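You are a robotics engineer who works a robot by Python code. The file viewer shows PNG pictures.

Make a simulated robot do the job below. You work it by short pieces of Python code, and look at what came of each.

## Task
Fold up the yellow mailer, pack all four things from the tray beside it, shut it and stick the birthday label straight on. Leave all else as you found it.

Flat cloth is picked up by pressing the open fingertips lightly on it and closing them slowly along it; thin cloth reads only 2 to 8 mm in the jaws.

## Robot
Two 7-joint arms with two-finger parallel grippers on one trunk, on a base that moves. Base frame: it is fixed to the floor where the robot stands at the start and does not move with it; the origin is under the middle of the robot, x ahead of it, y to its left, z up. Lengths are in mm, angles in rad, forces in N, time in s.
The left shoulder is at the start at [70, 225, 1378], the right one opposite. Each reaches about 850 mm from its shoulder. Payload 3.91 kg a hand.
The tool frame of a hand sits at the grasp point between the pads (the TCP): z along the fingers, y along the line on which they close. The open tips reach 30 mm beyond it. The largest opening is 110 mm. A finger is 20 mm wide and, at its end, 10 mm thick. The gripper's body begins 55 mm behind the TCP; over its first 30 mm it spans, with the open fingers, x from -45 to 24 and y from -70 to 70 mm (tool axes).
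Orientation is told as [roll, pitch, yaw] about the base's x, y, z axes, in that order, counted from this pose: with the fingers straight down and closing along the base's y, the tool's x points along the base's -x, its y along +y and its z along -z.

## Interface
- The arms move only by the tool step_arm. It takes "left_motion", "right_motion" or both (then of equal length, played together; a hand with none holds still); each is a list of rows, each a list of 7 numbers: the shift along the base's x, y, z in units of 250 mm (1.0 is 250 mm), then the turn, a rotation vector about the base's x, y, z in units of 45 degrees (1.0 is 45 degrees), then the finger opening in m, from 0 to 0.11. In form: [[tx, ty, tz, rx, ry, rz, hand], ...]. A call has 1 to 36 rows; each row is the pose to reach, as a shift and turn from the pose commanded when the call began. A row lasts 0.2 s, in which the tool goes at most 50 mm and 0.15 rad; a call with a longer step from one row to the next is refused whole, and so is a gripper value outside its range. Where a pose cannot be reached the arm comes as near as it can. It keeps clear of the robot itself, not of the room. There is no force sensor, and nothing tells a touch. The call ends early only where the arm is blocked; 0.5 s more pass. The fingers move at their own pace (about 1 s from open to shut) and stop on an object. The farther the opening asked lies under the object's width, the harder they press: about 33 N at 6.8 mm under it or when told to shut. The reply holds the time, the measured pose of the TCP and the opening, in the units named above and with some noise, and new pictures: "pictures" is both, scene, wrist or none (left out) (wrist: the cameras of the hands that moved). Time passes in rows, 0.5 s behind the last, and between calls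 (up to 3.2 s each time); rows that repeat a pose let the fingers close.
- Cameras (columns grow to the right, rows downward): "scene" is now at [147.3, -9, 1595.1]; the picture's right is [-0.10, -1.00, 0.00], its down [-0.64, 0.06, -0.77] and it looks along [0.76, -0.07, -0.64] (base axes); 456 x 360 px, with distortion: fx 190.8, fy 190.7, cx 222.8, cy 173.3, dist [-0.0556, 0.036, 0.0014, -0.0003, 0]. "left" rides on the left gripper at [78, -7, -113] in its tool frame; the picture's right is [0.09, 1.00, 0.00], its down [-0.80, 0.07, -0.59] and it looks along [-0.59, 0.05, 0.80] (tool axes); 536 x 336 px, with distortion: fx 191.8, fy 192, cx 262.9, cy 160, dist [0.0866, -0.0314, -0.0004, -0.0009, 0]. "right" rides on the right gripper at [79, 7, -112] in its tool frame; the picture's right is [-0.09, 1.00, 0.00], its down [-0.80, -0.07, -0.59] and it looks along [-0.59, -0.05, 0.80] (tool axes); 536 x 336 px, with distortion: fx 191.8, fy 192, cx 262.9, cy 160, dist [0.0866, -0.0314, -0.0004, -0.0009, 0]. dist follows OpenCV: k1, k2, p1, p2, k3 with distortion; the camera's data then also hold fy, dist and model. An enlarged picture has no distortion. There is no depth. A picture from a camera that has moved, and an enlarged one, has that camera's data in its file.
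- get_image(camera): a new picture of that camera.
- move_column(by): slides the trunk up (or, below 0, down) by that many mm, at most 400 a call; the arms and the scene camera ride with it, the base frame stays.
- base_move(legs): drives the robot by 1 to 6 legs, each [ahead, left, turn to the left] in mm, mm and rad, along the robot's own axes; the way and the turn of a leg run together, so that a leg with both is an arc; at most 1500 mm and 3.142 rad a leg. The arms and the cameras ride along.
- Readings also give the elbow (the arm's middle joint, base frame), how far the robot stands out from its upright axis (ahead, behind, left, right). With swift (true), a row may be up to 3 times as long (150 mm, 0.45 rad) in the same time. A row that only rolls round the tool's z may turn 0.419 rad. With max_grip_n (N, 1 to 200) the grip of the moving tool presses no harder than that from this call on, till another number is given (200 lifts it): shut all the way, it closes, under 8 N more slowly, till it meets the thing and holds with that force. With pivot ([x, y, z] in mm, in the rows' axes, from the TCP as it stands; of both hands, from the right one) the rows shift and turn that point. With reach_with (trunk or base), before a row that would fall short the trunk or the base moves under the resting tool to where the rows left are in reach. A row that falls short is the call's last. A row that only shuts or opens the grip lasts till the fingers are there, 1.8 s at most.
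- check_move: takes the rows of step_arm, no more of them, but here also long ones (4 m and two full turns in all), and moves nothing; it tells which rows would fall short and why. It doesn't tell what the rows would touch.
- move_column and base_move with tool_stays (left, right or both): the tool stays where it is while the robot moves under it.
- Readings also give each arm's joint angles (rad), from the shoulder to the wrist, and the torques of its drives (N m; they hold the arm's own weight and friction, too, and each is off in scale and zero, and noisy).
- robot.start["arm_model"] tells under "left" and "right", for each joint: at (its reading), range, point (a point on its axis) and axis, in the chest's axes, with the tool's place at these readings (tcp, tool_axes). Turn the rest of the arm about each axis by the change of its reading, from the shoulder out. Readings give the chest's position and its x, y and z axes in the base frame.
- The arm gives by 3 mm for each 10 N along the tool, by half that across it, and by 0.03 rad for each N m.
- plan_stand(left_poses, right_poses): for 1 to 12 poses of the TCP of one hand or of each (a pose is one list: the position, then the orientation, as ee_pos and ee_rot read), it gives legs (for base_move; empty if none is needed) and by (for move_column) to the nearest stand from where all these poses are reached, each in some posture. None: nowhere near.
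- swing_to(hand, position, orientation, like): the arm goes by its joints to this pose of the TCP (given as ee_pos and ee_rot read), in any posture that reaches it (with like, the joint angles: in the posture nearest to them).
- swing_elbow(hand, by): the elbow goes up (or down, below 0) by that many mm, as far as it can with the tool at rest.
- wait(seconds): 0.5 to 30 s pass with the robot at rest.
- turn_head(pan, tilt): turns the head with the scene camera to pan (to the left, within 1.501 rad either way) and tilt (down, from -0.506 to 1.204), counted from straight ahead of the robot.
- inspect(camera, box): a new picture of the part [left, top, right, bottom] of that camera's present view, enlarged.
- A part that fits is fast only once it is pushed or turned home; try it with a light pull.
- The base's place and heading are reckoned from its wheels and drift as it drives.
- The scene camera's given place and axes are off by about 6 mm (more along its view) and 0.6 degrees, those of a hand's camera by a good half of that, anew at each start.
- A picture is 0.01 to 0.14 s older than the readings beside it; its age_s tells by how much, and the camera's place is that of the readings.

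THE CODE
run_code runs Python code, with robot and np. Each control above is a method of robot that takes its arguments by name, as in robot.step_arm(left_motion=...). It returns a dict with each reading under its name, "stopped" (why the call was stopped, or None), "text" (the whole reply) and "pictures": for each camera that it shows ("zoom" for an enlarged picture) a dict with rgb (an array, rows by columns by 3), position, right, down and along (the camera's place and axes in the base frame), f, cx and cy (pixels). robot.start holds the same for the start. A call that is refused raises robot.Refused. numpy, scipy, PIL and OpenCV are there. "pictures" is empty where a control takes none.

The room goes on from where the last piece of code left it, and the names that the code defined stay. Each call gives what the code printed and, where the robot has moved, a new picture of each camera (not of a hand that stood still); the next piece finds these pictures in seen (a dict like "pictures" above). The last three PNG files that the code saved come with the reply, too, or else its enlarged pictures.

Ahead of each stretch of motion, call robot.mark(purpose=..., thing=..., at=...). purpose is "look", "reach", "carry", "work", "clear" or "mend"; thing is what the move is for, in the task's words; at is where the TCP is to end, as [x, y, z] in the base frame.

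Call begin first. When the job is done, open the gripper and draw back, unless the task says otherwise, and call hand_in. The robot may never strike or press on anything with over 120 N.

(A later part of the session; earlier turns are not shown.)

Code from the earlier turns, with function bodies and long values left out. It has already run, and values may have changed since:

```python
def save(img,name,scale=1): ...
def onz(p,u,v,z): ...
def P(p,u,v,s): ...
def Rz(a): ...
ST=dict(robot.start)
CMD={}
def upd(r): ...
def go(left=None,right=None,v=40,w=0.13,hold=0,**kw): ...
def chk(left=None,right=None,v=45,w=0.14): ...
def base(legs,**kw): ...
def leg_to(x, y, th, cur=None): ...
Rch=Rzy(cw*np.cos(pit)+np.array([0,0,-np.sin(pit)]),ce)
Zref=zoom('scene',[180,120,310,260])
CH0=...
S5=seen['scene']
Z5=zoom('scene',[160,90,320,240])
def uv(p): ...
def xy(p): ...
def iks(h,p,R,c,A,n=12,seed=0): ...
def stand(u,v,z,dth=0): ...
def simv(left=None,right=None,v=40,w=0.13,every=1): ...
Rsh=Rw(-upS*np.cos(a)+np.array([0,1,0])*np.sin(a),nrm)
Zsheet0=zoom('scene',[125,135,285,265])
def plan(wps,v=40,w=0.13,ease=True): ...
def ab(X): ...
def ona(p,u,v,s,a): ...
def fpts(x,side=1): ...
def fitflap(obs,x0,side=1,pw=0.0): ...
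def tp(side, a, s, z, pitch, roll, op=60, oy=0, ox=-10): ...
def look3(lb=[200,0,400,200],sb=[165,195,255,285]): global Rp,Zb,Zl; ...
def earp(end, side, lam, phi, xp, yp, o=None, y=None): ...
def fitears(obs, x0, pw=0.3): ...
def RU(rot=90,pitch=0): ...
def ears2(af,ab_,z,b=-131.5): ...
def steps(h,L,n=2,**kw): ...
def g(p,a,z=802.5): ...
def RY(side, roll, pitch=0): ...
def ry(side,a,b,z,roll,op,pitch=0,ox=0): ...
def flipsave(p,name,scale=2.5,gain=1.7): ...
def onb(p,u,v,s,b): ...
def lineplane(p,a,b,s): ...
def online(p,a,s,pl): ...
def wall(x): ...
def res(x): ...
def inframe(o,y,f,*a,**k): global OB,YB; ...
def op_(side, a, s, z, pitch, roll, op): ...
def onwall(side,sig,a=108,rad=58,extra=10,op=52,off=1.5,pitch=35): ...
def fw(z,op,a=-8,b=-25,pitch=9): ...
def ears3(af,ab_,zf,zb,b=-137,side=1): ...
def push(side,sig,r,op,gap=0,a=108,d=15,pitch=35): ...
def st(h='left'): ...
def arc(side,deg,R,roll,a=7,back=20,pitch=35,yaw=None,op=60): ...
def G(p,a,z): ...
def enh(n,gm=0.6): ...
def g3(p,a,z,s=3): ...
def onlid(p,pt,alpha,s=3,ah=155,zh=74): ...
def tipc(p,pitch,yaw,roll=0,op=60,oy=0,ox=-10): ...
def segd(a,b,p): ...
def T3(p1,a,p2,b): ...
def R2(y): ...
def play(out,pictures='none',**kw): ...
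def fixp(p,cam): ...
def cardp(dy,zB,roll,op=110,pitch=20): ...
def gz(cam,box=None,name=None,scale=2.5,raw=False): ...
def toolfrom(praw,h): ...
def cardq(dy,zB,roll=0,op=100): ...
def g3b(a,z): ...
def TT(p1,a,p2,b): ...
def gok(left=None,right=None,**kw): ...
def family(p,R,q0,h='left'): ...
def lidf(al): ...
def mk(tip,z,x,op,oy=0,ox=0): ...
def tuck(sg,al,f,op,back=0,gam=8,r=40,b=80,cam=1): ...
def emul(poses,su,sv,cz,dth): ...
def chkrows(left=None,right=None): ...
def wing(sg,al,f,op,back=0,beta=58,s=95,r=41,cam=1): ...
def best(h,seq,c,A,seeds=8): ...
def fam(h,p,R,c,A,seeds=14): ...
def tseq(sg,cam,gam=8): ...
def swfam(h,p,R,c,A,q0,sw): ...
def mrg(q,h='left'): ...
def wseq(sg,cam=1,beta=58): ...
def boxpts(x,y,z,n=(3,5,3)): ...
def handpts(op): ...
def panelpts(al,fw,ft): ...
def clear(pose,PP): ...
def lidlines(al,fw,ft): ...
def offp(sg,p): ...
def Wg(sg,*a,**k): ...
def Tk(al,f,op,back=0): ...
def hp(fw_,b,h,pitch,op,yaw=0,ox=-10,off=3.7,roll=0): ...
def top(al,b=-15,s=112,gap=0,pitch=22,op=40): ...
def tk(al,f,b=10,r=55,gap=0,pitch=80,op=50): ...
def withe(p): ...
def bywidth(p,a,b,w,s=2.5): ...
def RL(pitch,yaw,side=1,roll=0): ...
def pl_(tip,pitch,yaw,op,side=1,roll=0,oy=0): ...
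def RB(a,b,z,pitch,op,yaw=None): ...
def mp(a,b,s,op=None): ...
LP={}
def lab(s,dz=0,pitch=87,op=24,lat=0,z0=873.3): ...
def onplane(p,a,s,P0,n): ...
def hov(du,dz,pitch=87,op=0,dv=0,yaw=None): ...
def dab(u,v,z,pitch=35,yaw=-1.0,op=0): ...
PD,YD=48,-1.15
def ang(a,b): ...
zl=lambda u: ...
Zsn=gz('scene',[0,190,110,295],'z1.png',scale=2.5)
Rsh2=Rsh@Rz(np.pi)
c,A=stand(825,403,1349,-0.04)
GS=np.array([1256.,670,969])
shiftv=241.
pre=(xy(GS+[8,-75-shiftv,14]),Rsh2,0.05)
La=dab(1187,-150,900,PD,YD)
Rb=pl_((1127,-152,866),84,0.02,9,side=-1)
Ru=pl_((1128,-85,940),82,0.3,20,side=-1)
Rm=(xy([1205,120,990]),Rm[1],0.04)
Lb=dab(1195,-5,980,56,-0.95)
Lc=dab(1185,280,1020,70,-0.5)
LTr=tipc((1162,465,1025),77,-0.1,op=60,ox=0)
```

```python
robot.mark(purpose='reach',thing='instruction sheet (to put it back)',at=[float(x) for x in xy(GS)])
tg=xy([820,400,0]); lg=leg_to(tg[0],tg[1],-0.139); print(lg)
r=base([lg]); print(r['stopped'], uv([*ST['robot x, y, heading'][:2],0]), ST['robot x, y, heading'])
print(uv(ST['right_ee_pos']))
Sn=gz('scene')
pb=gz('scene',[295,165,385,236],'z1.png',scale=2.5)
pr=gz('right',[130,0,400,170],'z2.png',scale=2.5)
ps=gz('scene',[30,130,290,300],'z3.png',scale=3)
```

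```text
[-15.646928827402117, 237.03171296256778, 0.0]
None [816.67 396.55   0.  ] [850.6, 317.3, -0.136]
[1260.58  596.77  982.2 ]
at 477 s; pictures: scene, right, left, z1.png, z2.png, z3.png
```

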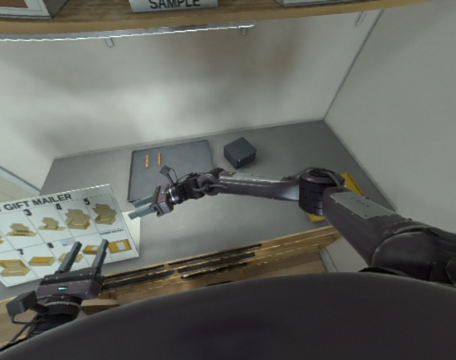

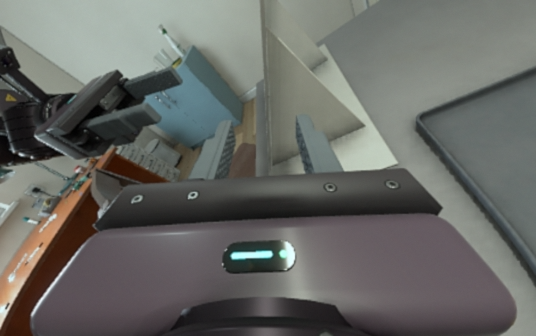

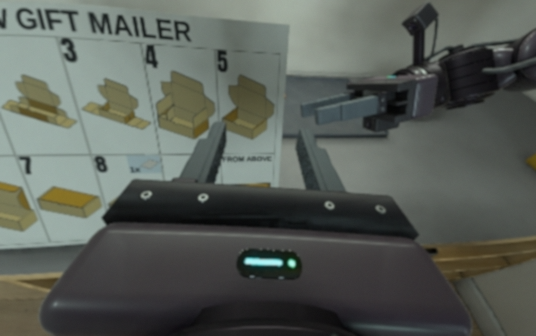

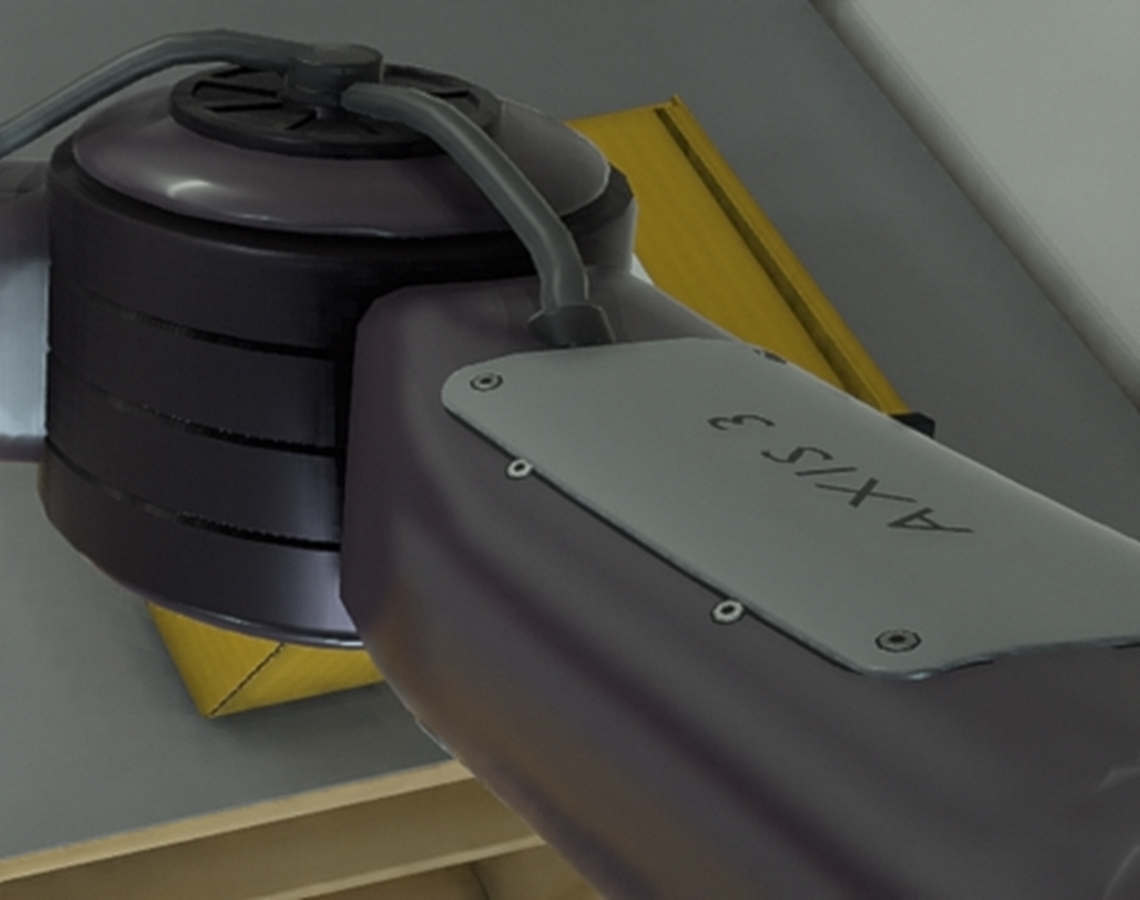

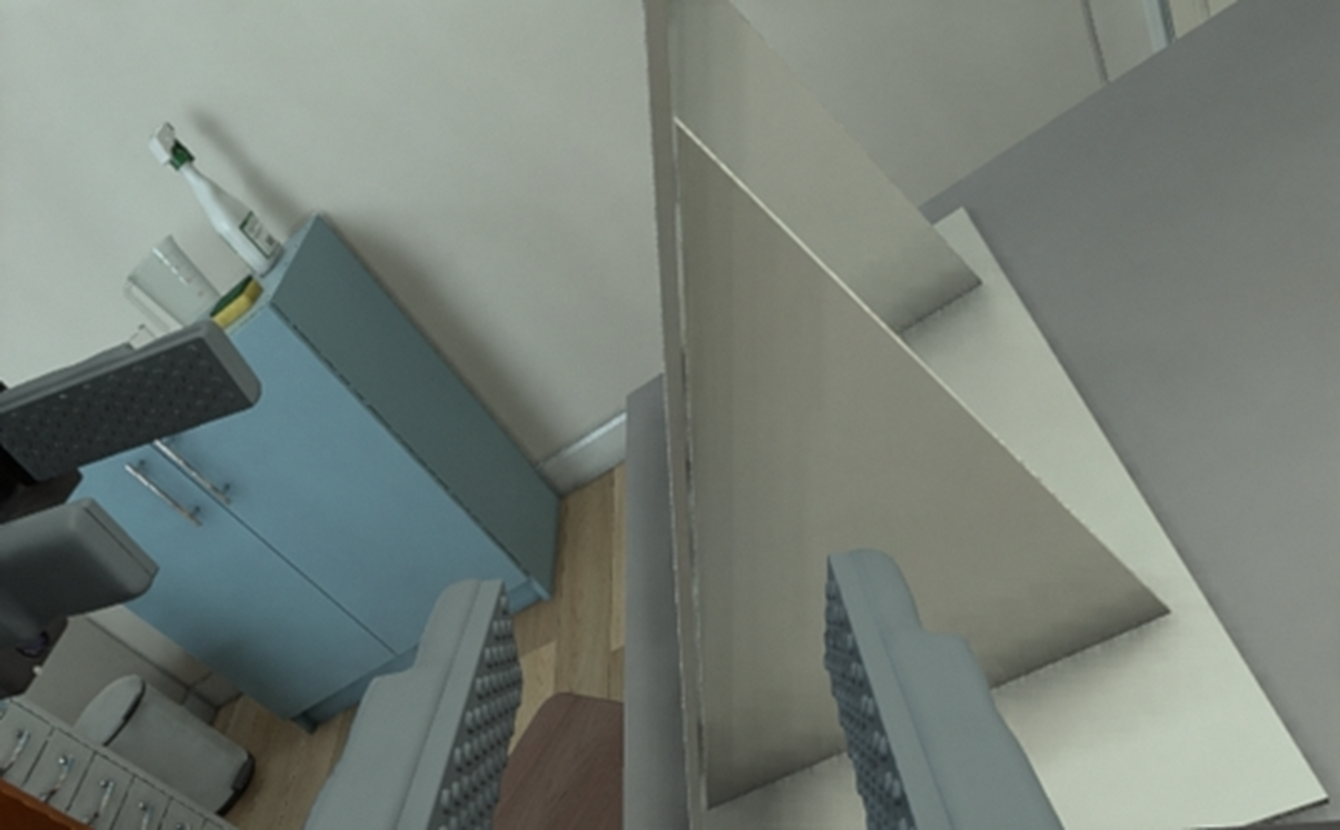

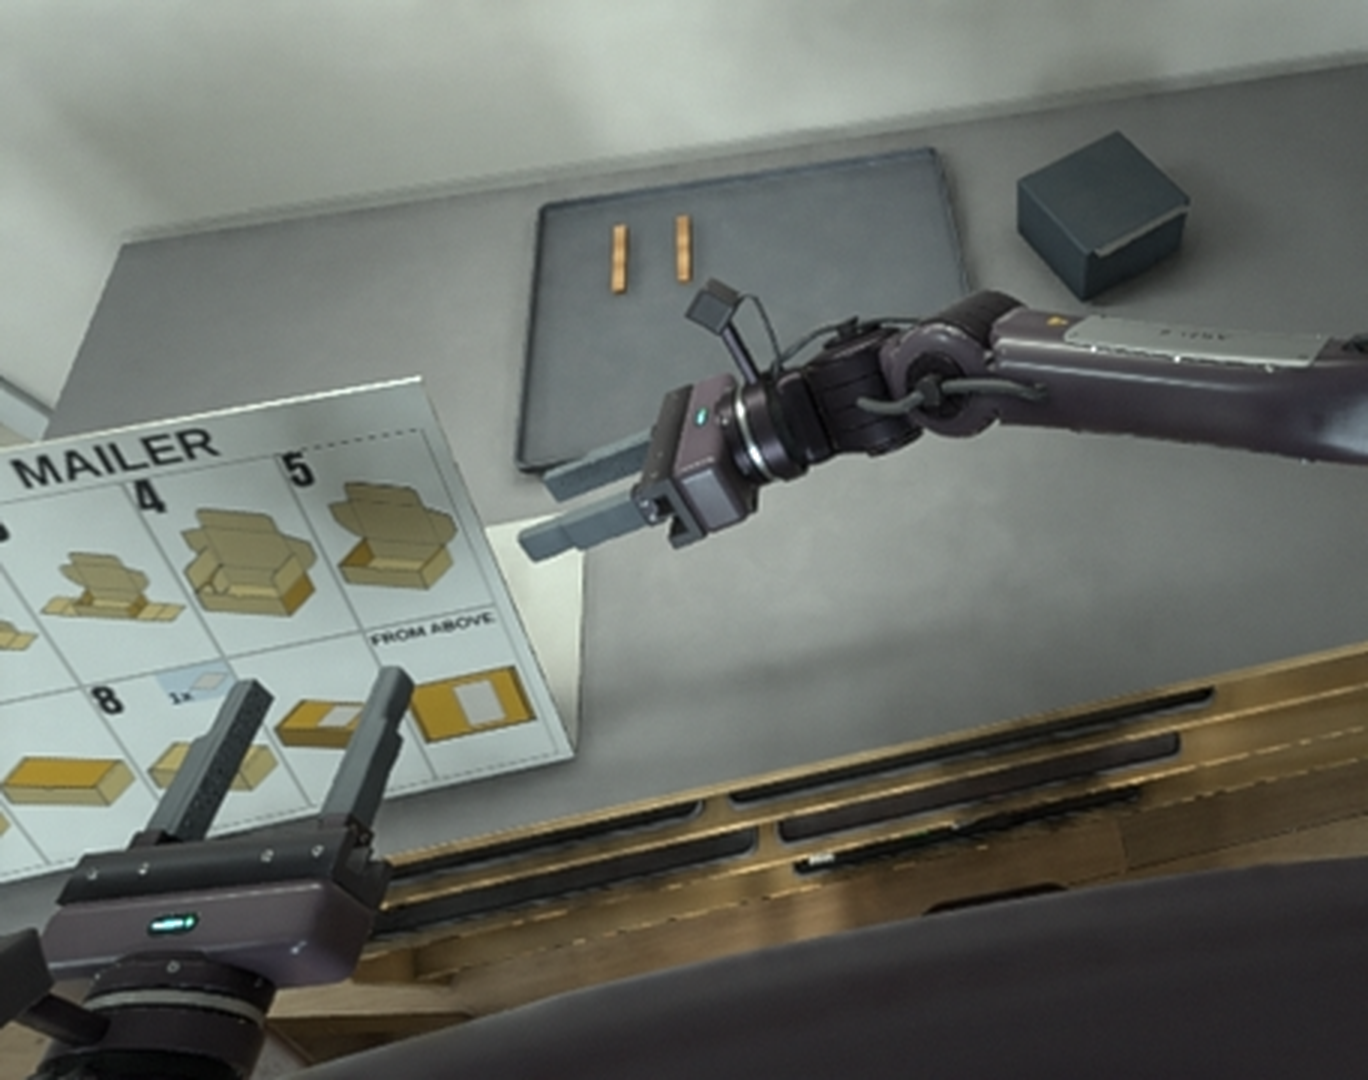

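```python
print('sheet now BR',g3(ps,(574,757),801),'TR',g3(ps,(421,378),1060))
print('disp top back corner now',g3(ps,(1118,130),874),g3(ps,(1017,183),874),'orig',g3(Zsheet0,(1087,75),874),g3(Zsheet0,(925,147),874))
print('tray back corners now',g3(ps,(540,205),815),g3(ps,(936,147),815),'orig',g3(Zsheet0,(203,144),815),g3(Zsheet0,(808,84),815))
print('foot back R (hand cam)',g(pr,(1327,798),803),'foot back L',g(pr,(966,207),803))
# sheet edge plane in hand cam: edge at v=661
for a in [(655,50),(672,400),(695,760)]: print(uv(onplane(pr,a,2.5,xy([0,662.,0]),xy([0,1.,0]))))
```

```text
sheet now BR [1157.84  660.71  801.  ] TR [1313.65  665.55 1060.  ]
disp top back corner now [1623.18  152.35  874.  ] [1572.74  262.08  874.  ] orig [1623.07  148.12  874.  ] [1576.74  258.35  874.  ]
tray back corners now [1687.14  721.35  815.  ] [1693.47  324.14  815.  ] orig [1690.9   715.25  815.  ] [1694.18  316.17  815.  ]
foot back R (hand cam) [1352.09  662.91  803.  ] foot back L [1350.54 1081.57  803.  ]
[1294.34  662.   1036.21]
[1269.25  662.    993.2 ]
[1223.2   662.    911.57]
at 477 s; pictures: none, as the robot has not moved
```

```python
GS=np.array([1255.5,672,969])
G1=(xy(GS),Rsh2,0.04)
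robot.mark(purpose='reach',thing='instruction sheet (right edge)',at=[float(x) for x in G1[0]])
r=gok(right=[G1],v=26)
print(uv(ST['right_ee_pos']))
if r is not None and not r['stopped']:
    r=play({'right':[[G1[0],G1[1],0.0]]},max_grip_n=25)
print(uv(ST['right_ee_pos']),ST['right_opening'])
pr=gz('right',[130,0,400,170],'z2.png',scale=2)
G2=(xy(GS+[8,-447,0.5]),Rsh2,0.0)
_=simv(right=[G2],every=4); r=chk(right=[G2])
```

```text
3 rows: every row is in reach
[1253.67  671.35  968.7 ]
[1253.87  671.37  970.  ] 3.0
r 0 [1256.17  634.75  969.04] [0.89, 0.05, -1.58, 1.03, -0.28, 0.57, -1.92] 0.0 0.000 elb [1110.69  171.37 1159.75] w [1275.89  449.39 1005.72]
r 4 [1258.83  485.75  969.21] [0.9, 0.47, -1.57, 1.33, -0.31, 0.68, -1.95] 0.0 0.000 elb [1089.17   50.11 1177.33] w [1278.56  300.4  1005.9 ]
r 8 [1261.5   336.75  969.37] [0.94, 0.77, -1.61, 1.39, -0.36, 0.92, -2.03] 0.0 0.000 elb [1053.46  -26.8  1214.84] w [1281.23  151.41 1006.07]
r 11 [1263.5  225.   969.5] [1.02, 0.91, -1.71, 1.29, -0.41, 1.17, -2.12] 0.0 0.000 elb [1036.31  -55.82 1243.5 ] w [1283.24   39.67 1006.21]
10 rows: every row is in reach
at 480 s; pictures: scene, right, z2.png
```

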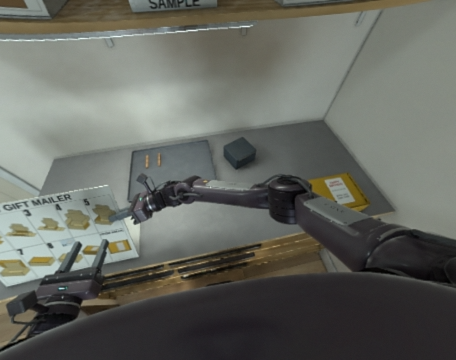

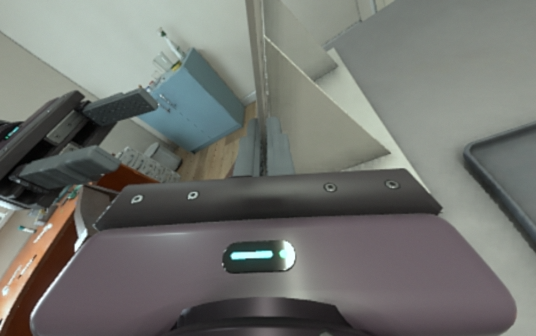

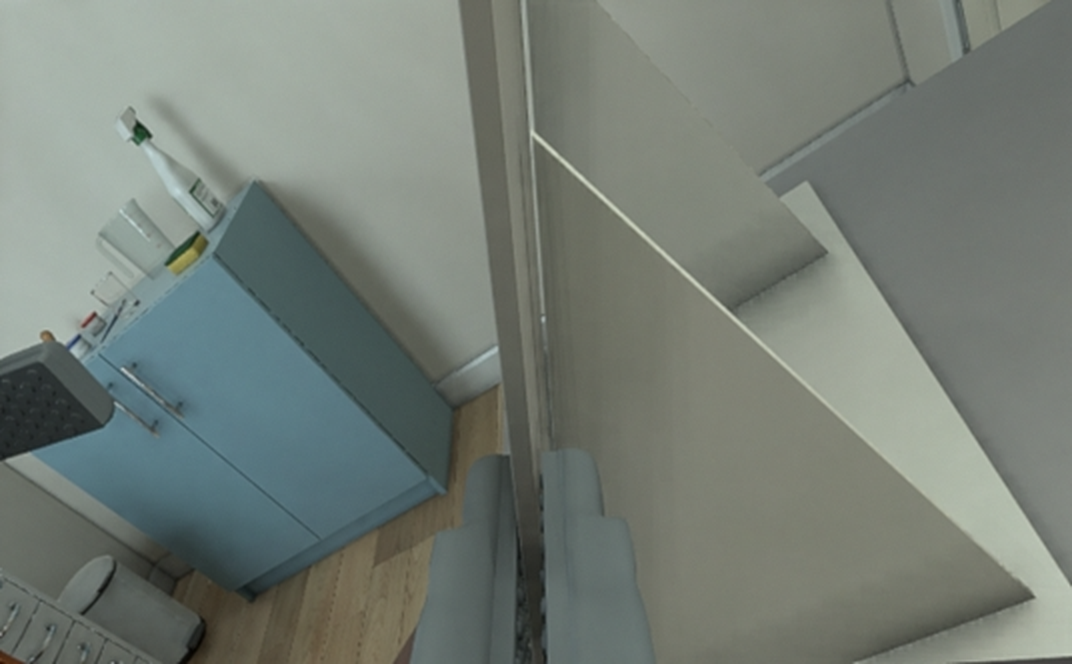

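```python
pbox=gz('scene',[300,160,380,223],'z1.png',scale=2.5)
robot.mark(purpose='carry',thing='instruction sheet (back to its place)',at=[float(x) for x in G2[0]])
r=gok(right=[mp(CMD['right'],G2,0.05),mp(CMD['right'],G2,0.94),G2],v=[12,28,14])
print(uv(ST['right_ee_pos']),ST['right_opening'])
ps=gz('scene',[130,130,320,280],'z3.png',scale=3)
```

```text
19 rows: every row is in reach
[1261.35  222.85  971.4 ] 3.0
at 484 s; pictures: scene, right, z1.png, z3.png
```

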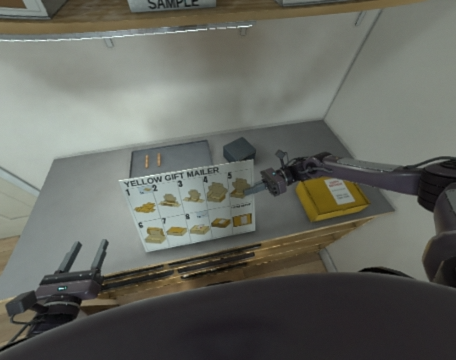

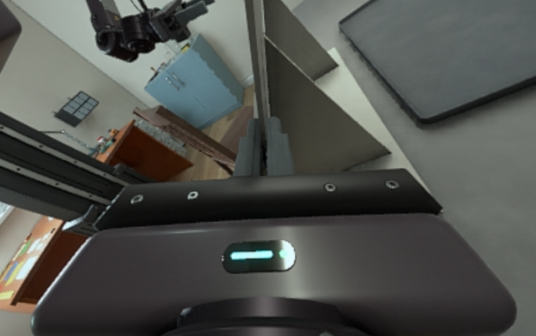

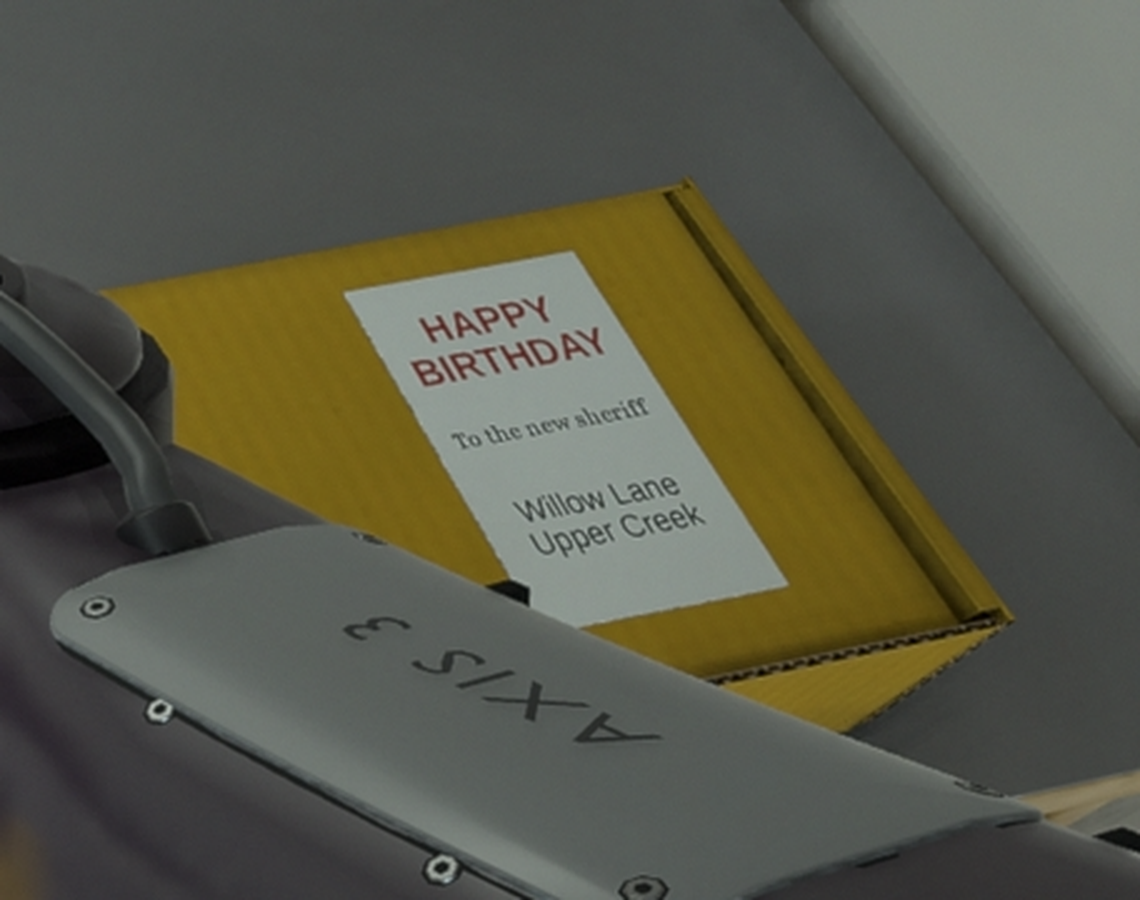

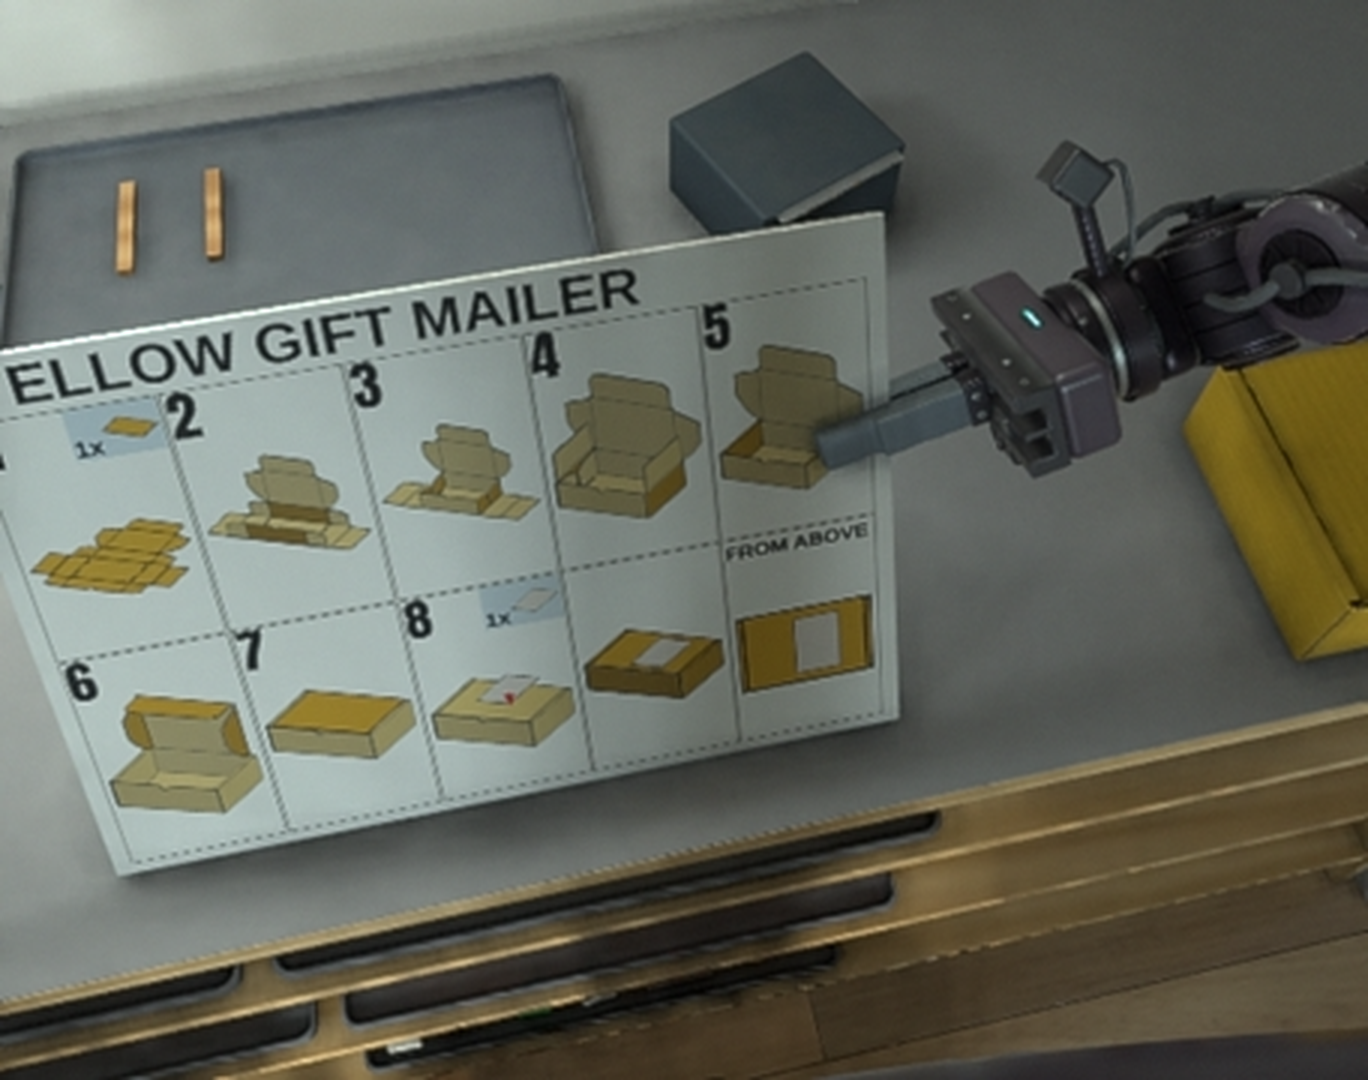

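```python
print('sheet BR',g3(ps,(900,720),801),'BL',g3(ps,(120,877),801),'TR',g3(ps,(884,212),1060),' target BR (1165.7,213.5) BL (1160.5,635.5) TR (1322.5,214.4)')
zz=lambda u: 874-(1315-u)*0.035
FLc=g(pbox,(344,293),873.2);FRc=g(pbox,(573,251),873.2);NRc=g(pbox,(790,585),869.2)
print(FLc,FRc,NRc,'label far edge',ang(FLc,FRc)-np.pi/2,'right edge',ang(FRc,NRc))
print('lid back',ang(g(pbox,(104,290),874),g(pbox,(662,188),874))-np.pi/2,'lid right',ang(g(pbox,(663,193),874),g(pbox,(958,620),869)),'wall right',ang(g(pbox,(690,178),875),g(pbox,(1015,620),875)))
Rch2=Rch@Rz(np.pi)
print(ST['robot x, y, heading'],ST['stands out'],ST['trunk travel left (down, up)'])
save(S5['rgb'] if 'rgb' in S5 else S5['scene']['rgb'],'z1.png',3); save(Z5['rgb'],'z2.png',3); save(Zref['rgb'],'z3.png',3)
print(S5['position'],Z5['position'],Zref['position'])
```

```text
sheet BR [1169.8   208.54  801.  ] BL [1167.57  632.39  801.  ] TR [1324.98  207.72 1060.  ]  target BR (1165.7,213.5) BL (1160.5,635.5) TR (1322.5,214.4)
[1301.08 -126.22  873.2 ] [1302.02 -204.    873.2 ] [1186.43 -205.24  869.2 ] label far edge 0.012103673205103416 right edge 0.0107
lid back 0.01390367320510344 lid right 0.017 wall right 0.0127
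[850.6, 317.3, -0.136] [531.0, 265.0, 591.0, 522.0] [-845.0, 95.0]
[ 168.9   64.1 1076.4] [ 168.9   64.1 1076.4] [ 169.3   63.4 1574.2]
at 484 s; pictures: z1.png, z2.png, z3.png
```

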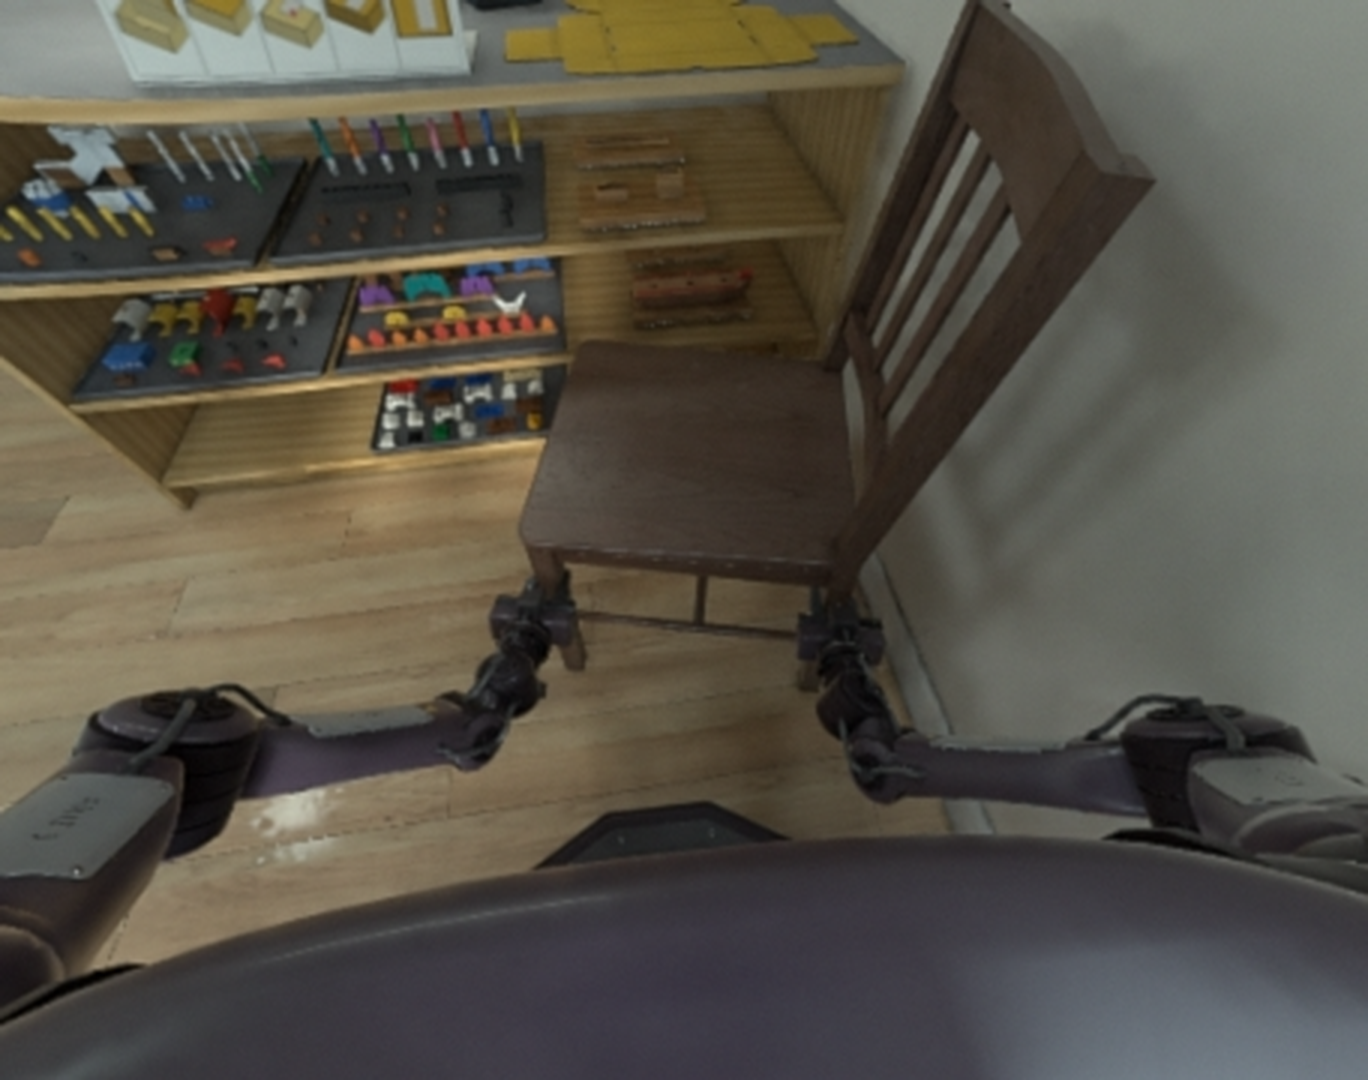

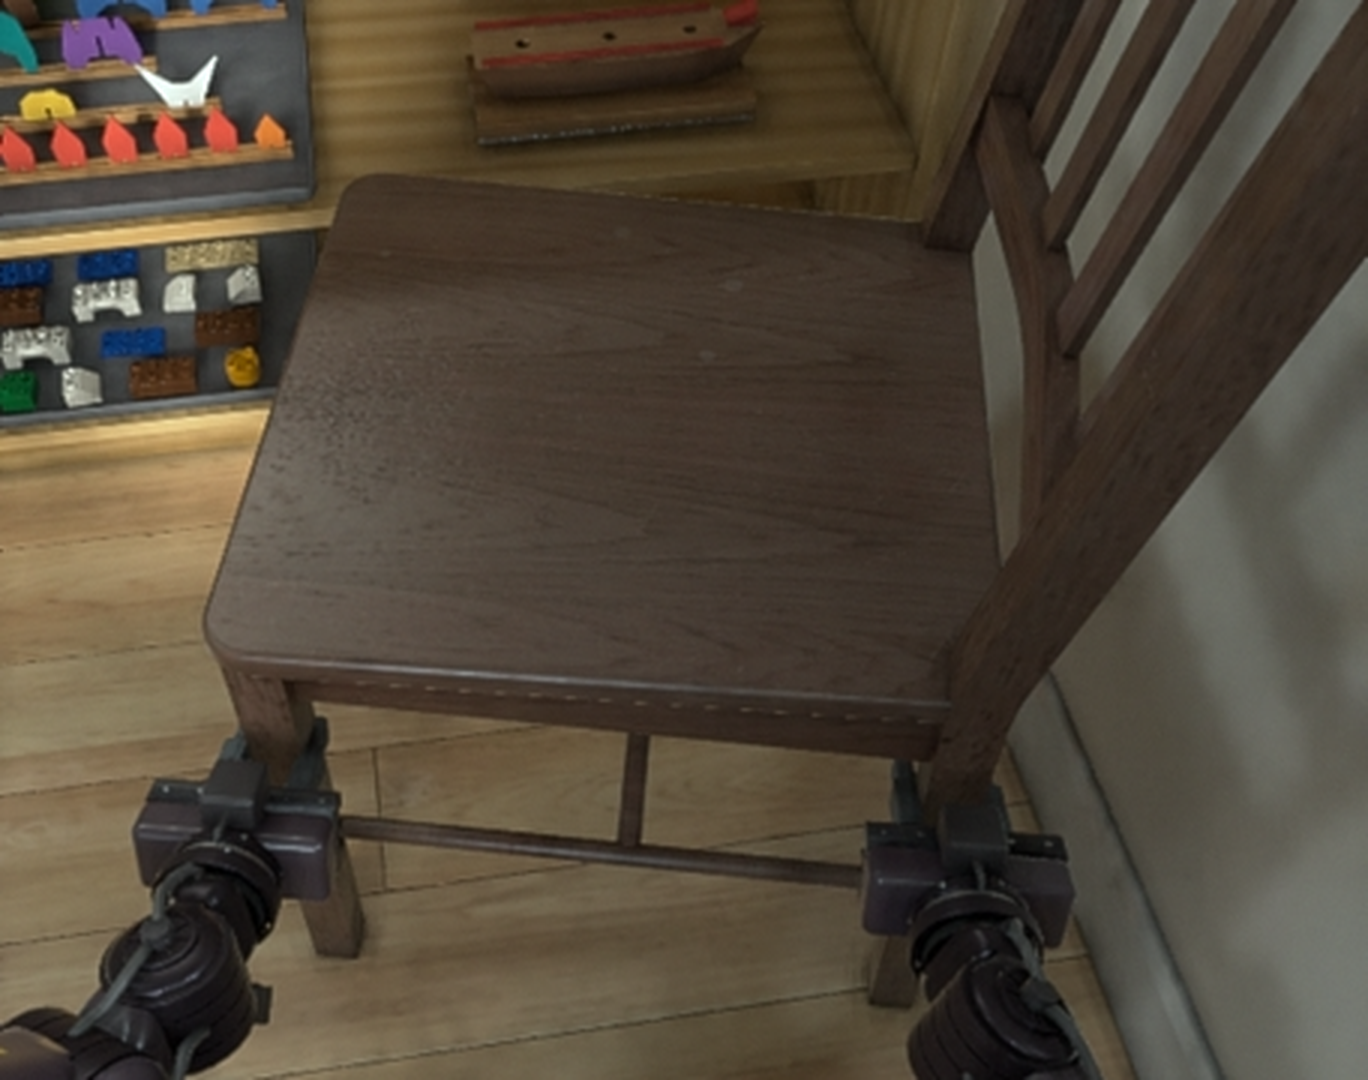

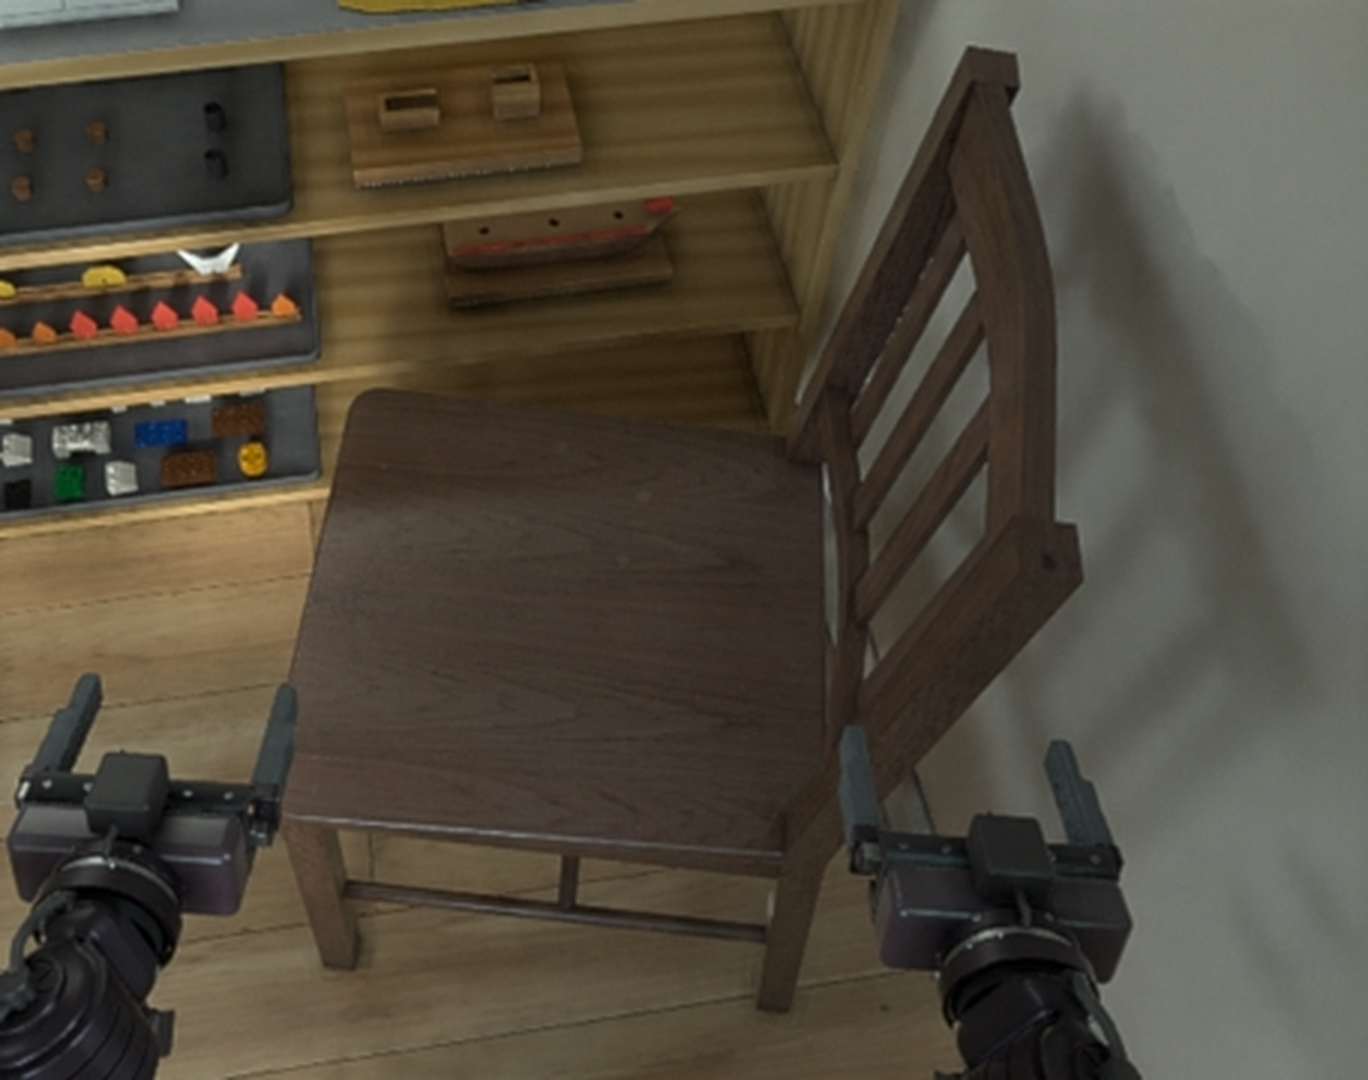

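```python
zt=CMD['right'][1][:,2]
Ro=(CMD['right'][0]-62*zt,Rsh2,0.045)
RTr=tipc((1160,110,1025),77,-0.1,op=100,ox=0)
Rmid=mp(Ro,RTr,0.5); Rmid=(Rmid[0]+xy([0,-15,5]),Rmid[1],0.07)
_=simv(right=[Ro,Rmid,RTr],every=3,w=0.145)
rr=chk(right=[Ro,Rmid,RTr])
if 'every row is in reach' in rr['text']:
    robot.mark(purpose='clear',thing='instruction sheet (let go)',at=[float(x) for x in RTr[0]])
    r=play({'right':[[CMD['right'][0],Rsh2,0.04]]},max_grip_n=200)
    print(ST['right_opening'])
    if ST['right_opening']>25:
        r=go(right=[Ro,Rmid,RTr],v=[22,45,45],w=0.145)
        ps=gz('scene',[115,130,375,285],'z3.png',scale=3)
        r=upd(robot.turn_head(pan=1.45,tilt=0.8))
        Sc=gz('scene',None,'z1.png',scale=3)
print(ST['right_joint angles'],uv(ST['right_elbow']),ST['stands out'])
```

```text
r 0 [1266.73  194.75  975.47] [1.06, 0.93, -1.75, 1.24, -0.42, 1.24, -2.13] 0.0 0.000 elb [1035.62  -63.82 1253.03] w [1286.46    9.39 1012.17]
r 3 [1246.78  150.91  991.49] [0.89, 1.24, -1.6, 1.55, -0.18, 0.98, -1.98] 0.0 0.000 elb [ 955.49 -108.99 1277.93] w [1213.75  -29.63 1040.61]
r 6 [1212.02  130.51 1006.57] [0.71, 1.53, -1.64, 1.93, 0.28, 0.53, -1.87] 0.0 0.000 elb [ 885.1  -127.67 1325.03] w [1106.23  -15.49 1066.5 ]
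r 9 [1177.26  120.11 1018.31] [0.57, 1.6, -1.81, 2.18, 0.73, 0.1, -2.03] 0.0 0.000 elb [ 865.72 -128.55 1340.54] w [1018.07   35.34 1078.08]
r 12 [1142.5   114.72 1028.39] [0.36, 1.37, -1.92, 2.29, 1.38, -0.21, -2.43] 0.0 0.000 elb [ 886.7  -118.94 1275.03] w [ 959.    106.65 1077.05]
r 13 [1130.91  112.92 1031.75] [-0.24, 1.24, -1.31, 2.3, 1.44, -0.19, -2.62] 0.0 0.000 elb [ 842.27 -104.33 1237.24] w [ 946.72  131.46 1074.57]
16 rows: every row is in reach
39.8
[-0.265, 1.248, -1.316, 2.313, 1.449, -0.166, -2.618] [ 845.5  -104.27 1238.5 ] [356.0, 265.0, 591.0, 572.0]
at 492 s; pictures: scene, right, z3.png, z1.png
```

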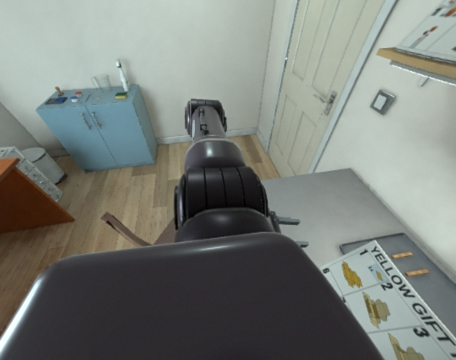

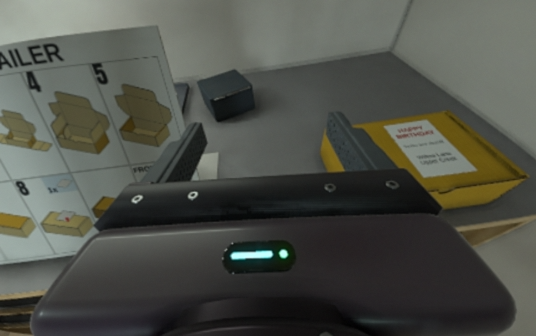

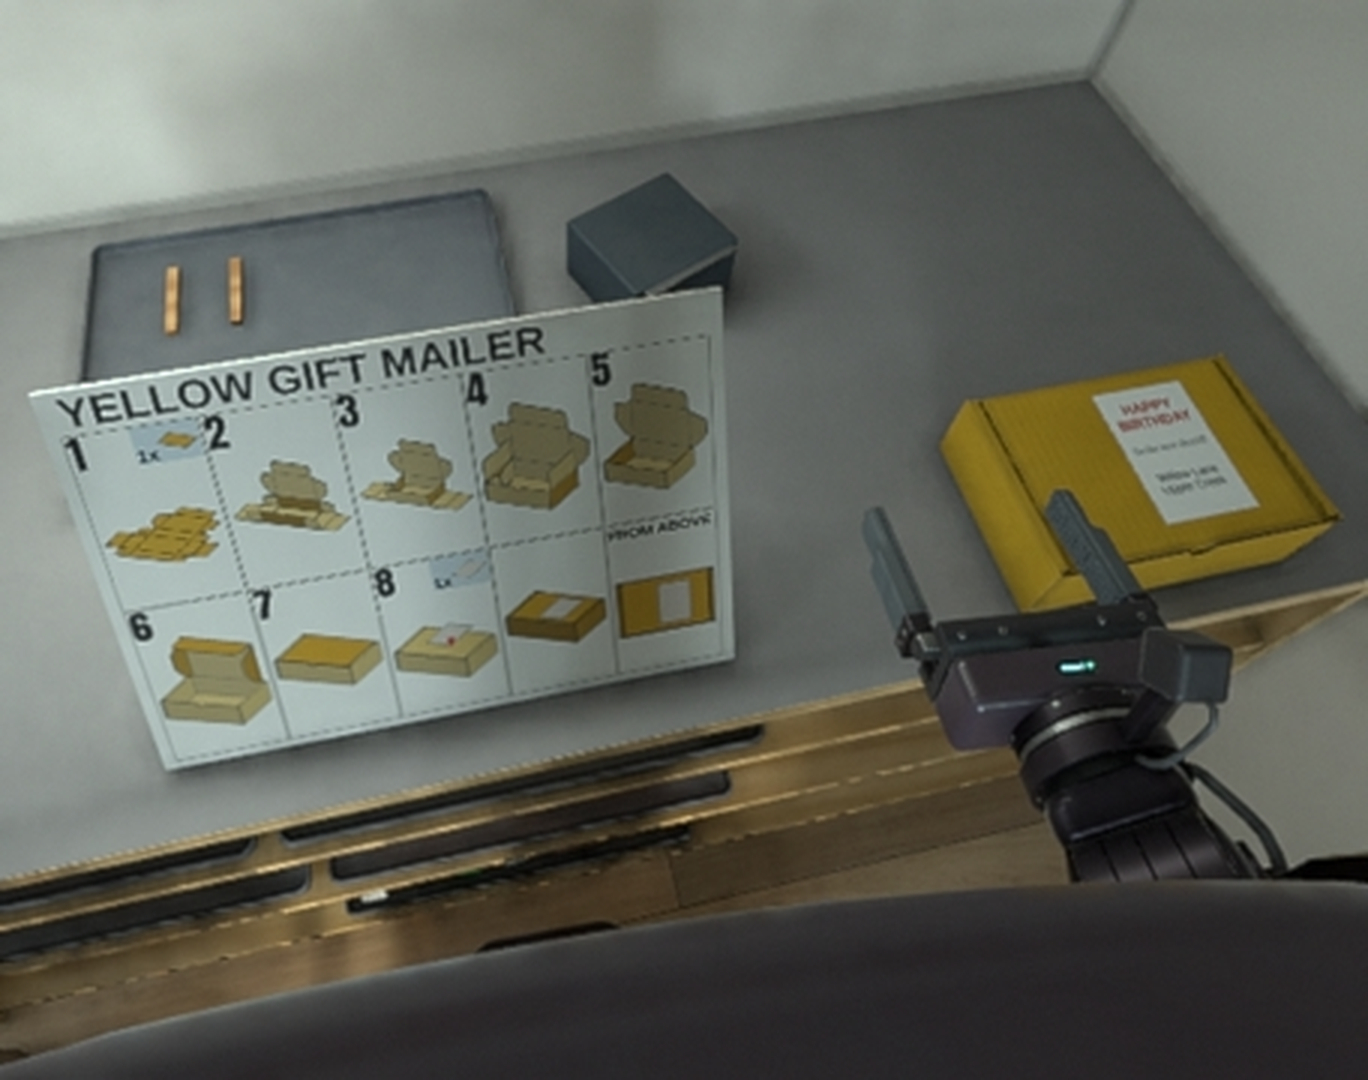

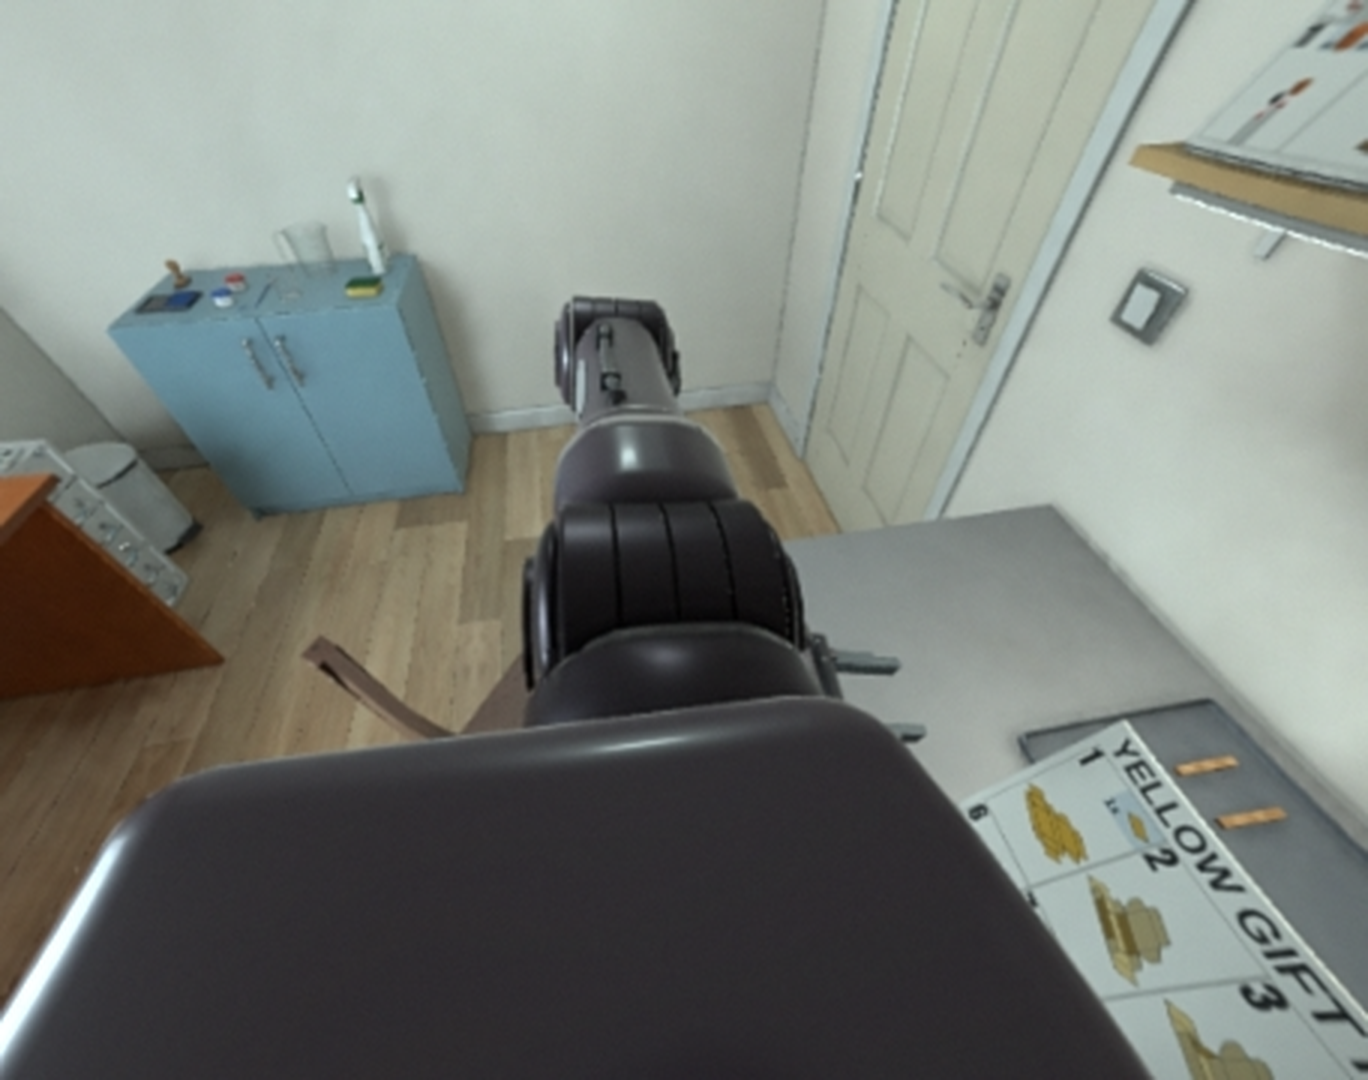

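```python
o3=lambda p,a,z: onz(*P(p,*a,3),z).round(0)
print('cabinet floor',o3(Sc,(255,520),0),o3(Sc,(465,493),0),'wall',o3(Sc,(600,420),0),o3(Sc,(770,402),0))
print('desk floor',o3(Sc,(224,661),0),o3(Sc,(0,695),0),'drawers',o3(Sc,(185,590),0))
for z in (700,740,780): print('desk top',z,o3(Sc,(57,477),z),o3(Sc,(0,545),z))
print('post top',o3(Sc,(318,649),945))
Zbox=gz('right',[320,90,536,225],'z2.png',scale=2.5)
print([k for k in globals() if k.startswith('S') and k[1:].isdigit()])
```

```text
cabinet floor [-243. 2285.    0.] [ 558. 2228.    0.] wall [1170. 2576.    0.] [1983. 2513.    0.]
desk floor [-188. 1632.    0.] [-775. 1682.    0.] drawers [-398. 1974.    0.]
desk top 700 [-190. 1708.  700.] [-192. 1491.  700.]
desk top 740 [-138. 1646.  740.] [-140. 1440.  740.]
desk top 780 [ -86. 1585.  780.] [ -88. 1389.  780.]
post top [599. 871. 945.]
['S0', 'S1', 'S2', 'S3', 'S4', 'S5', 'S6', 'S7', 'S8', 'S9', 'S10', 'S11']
at 492 s; pictures: z2.png
```

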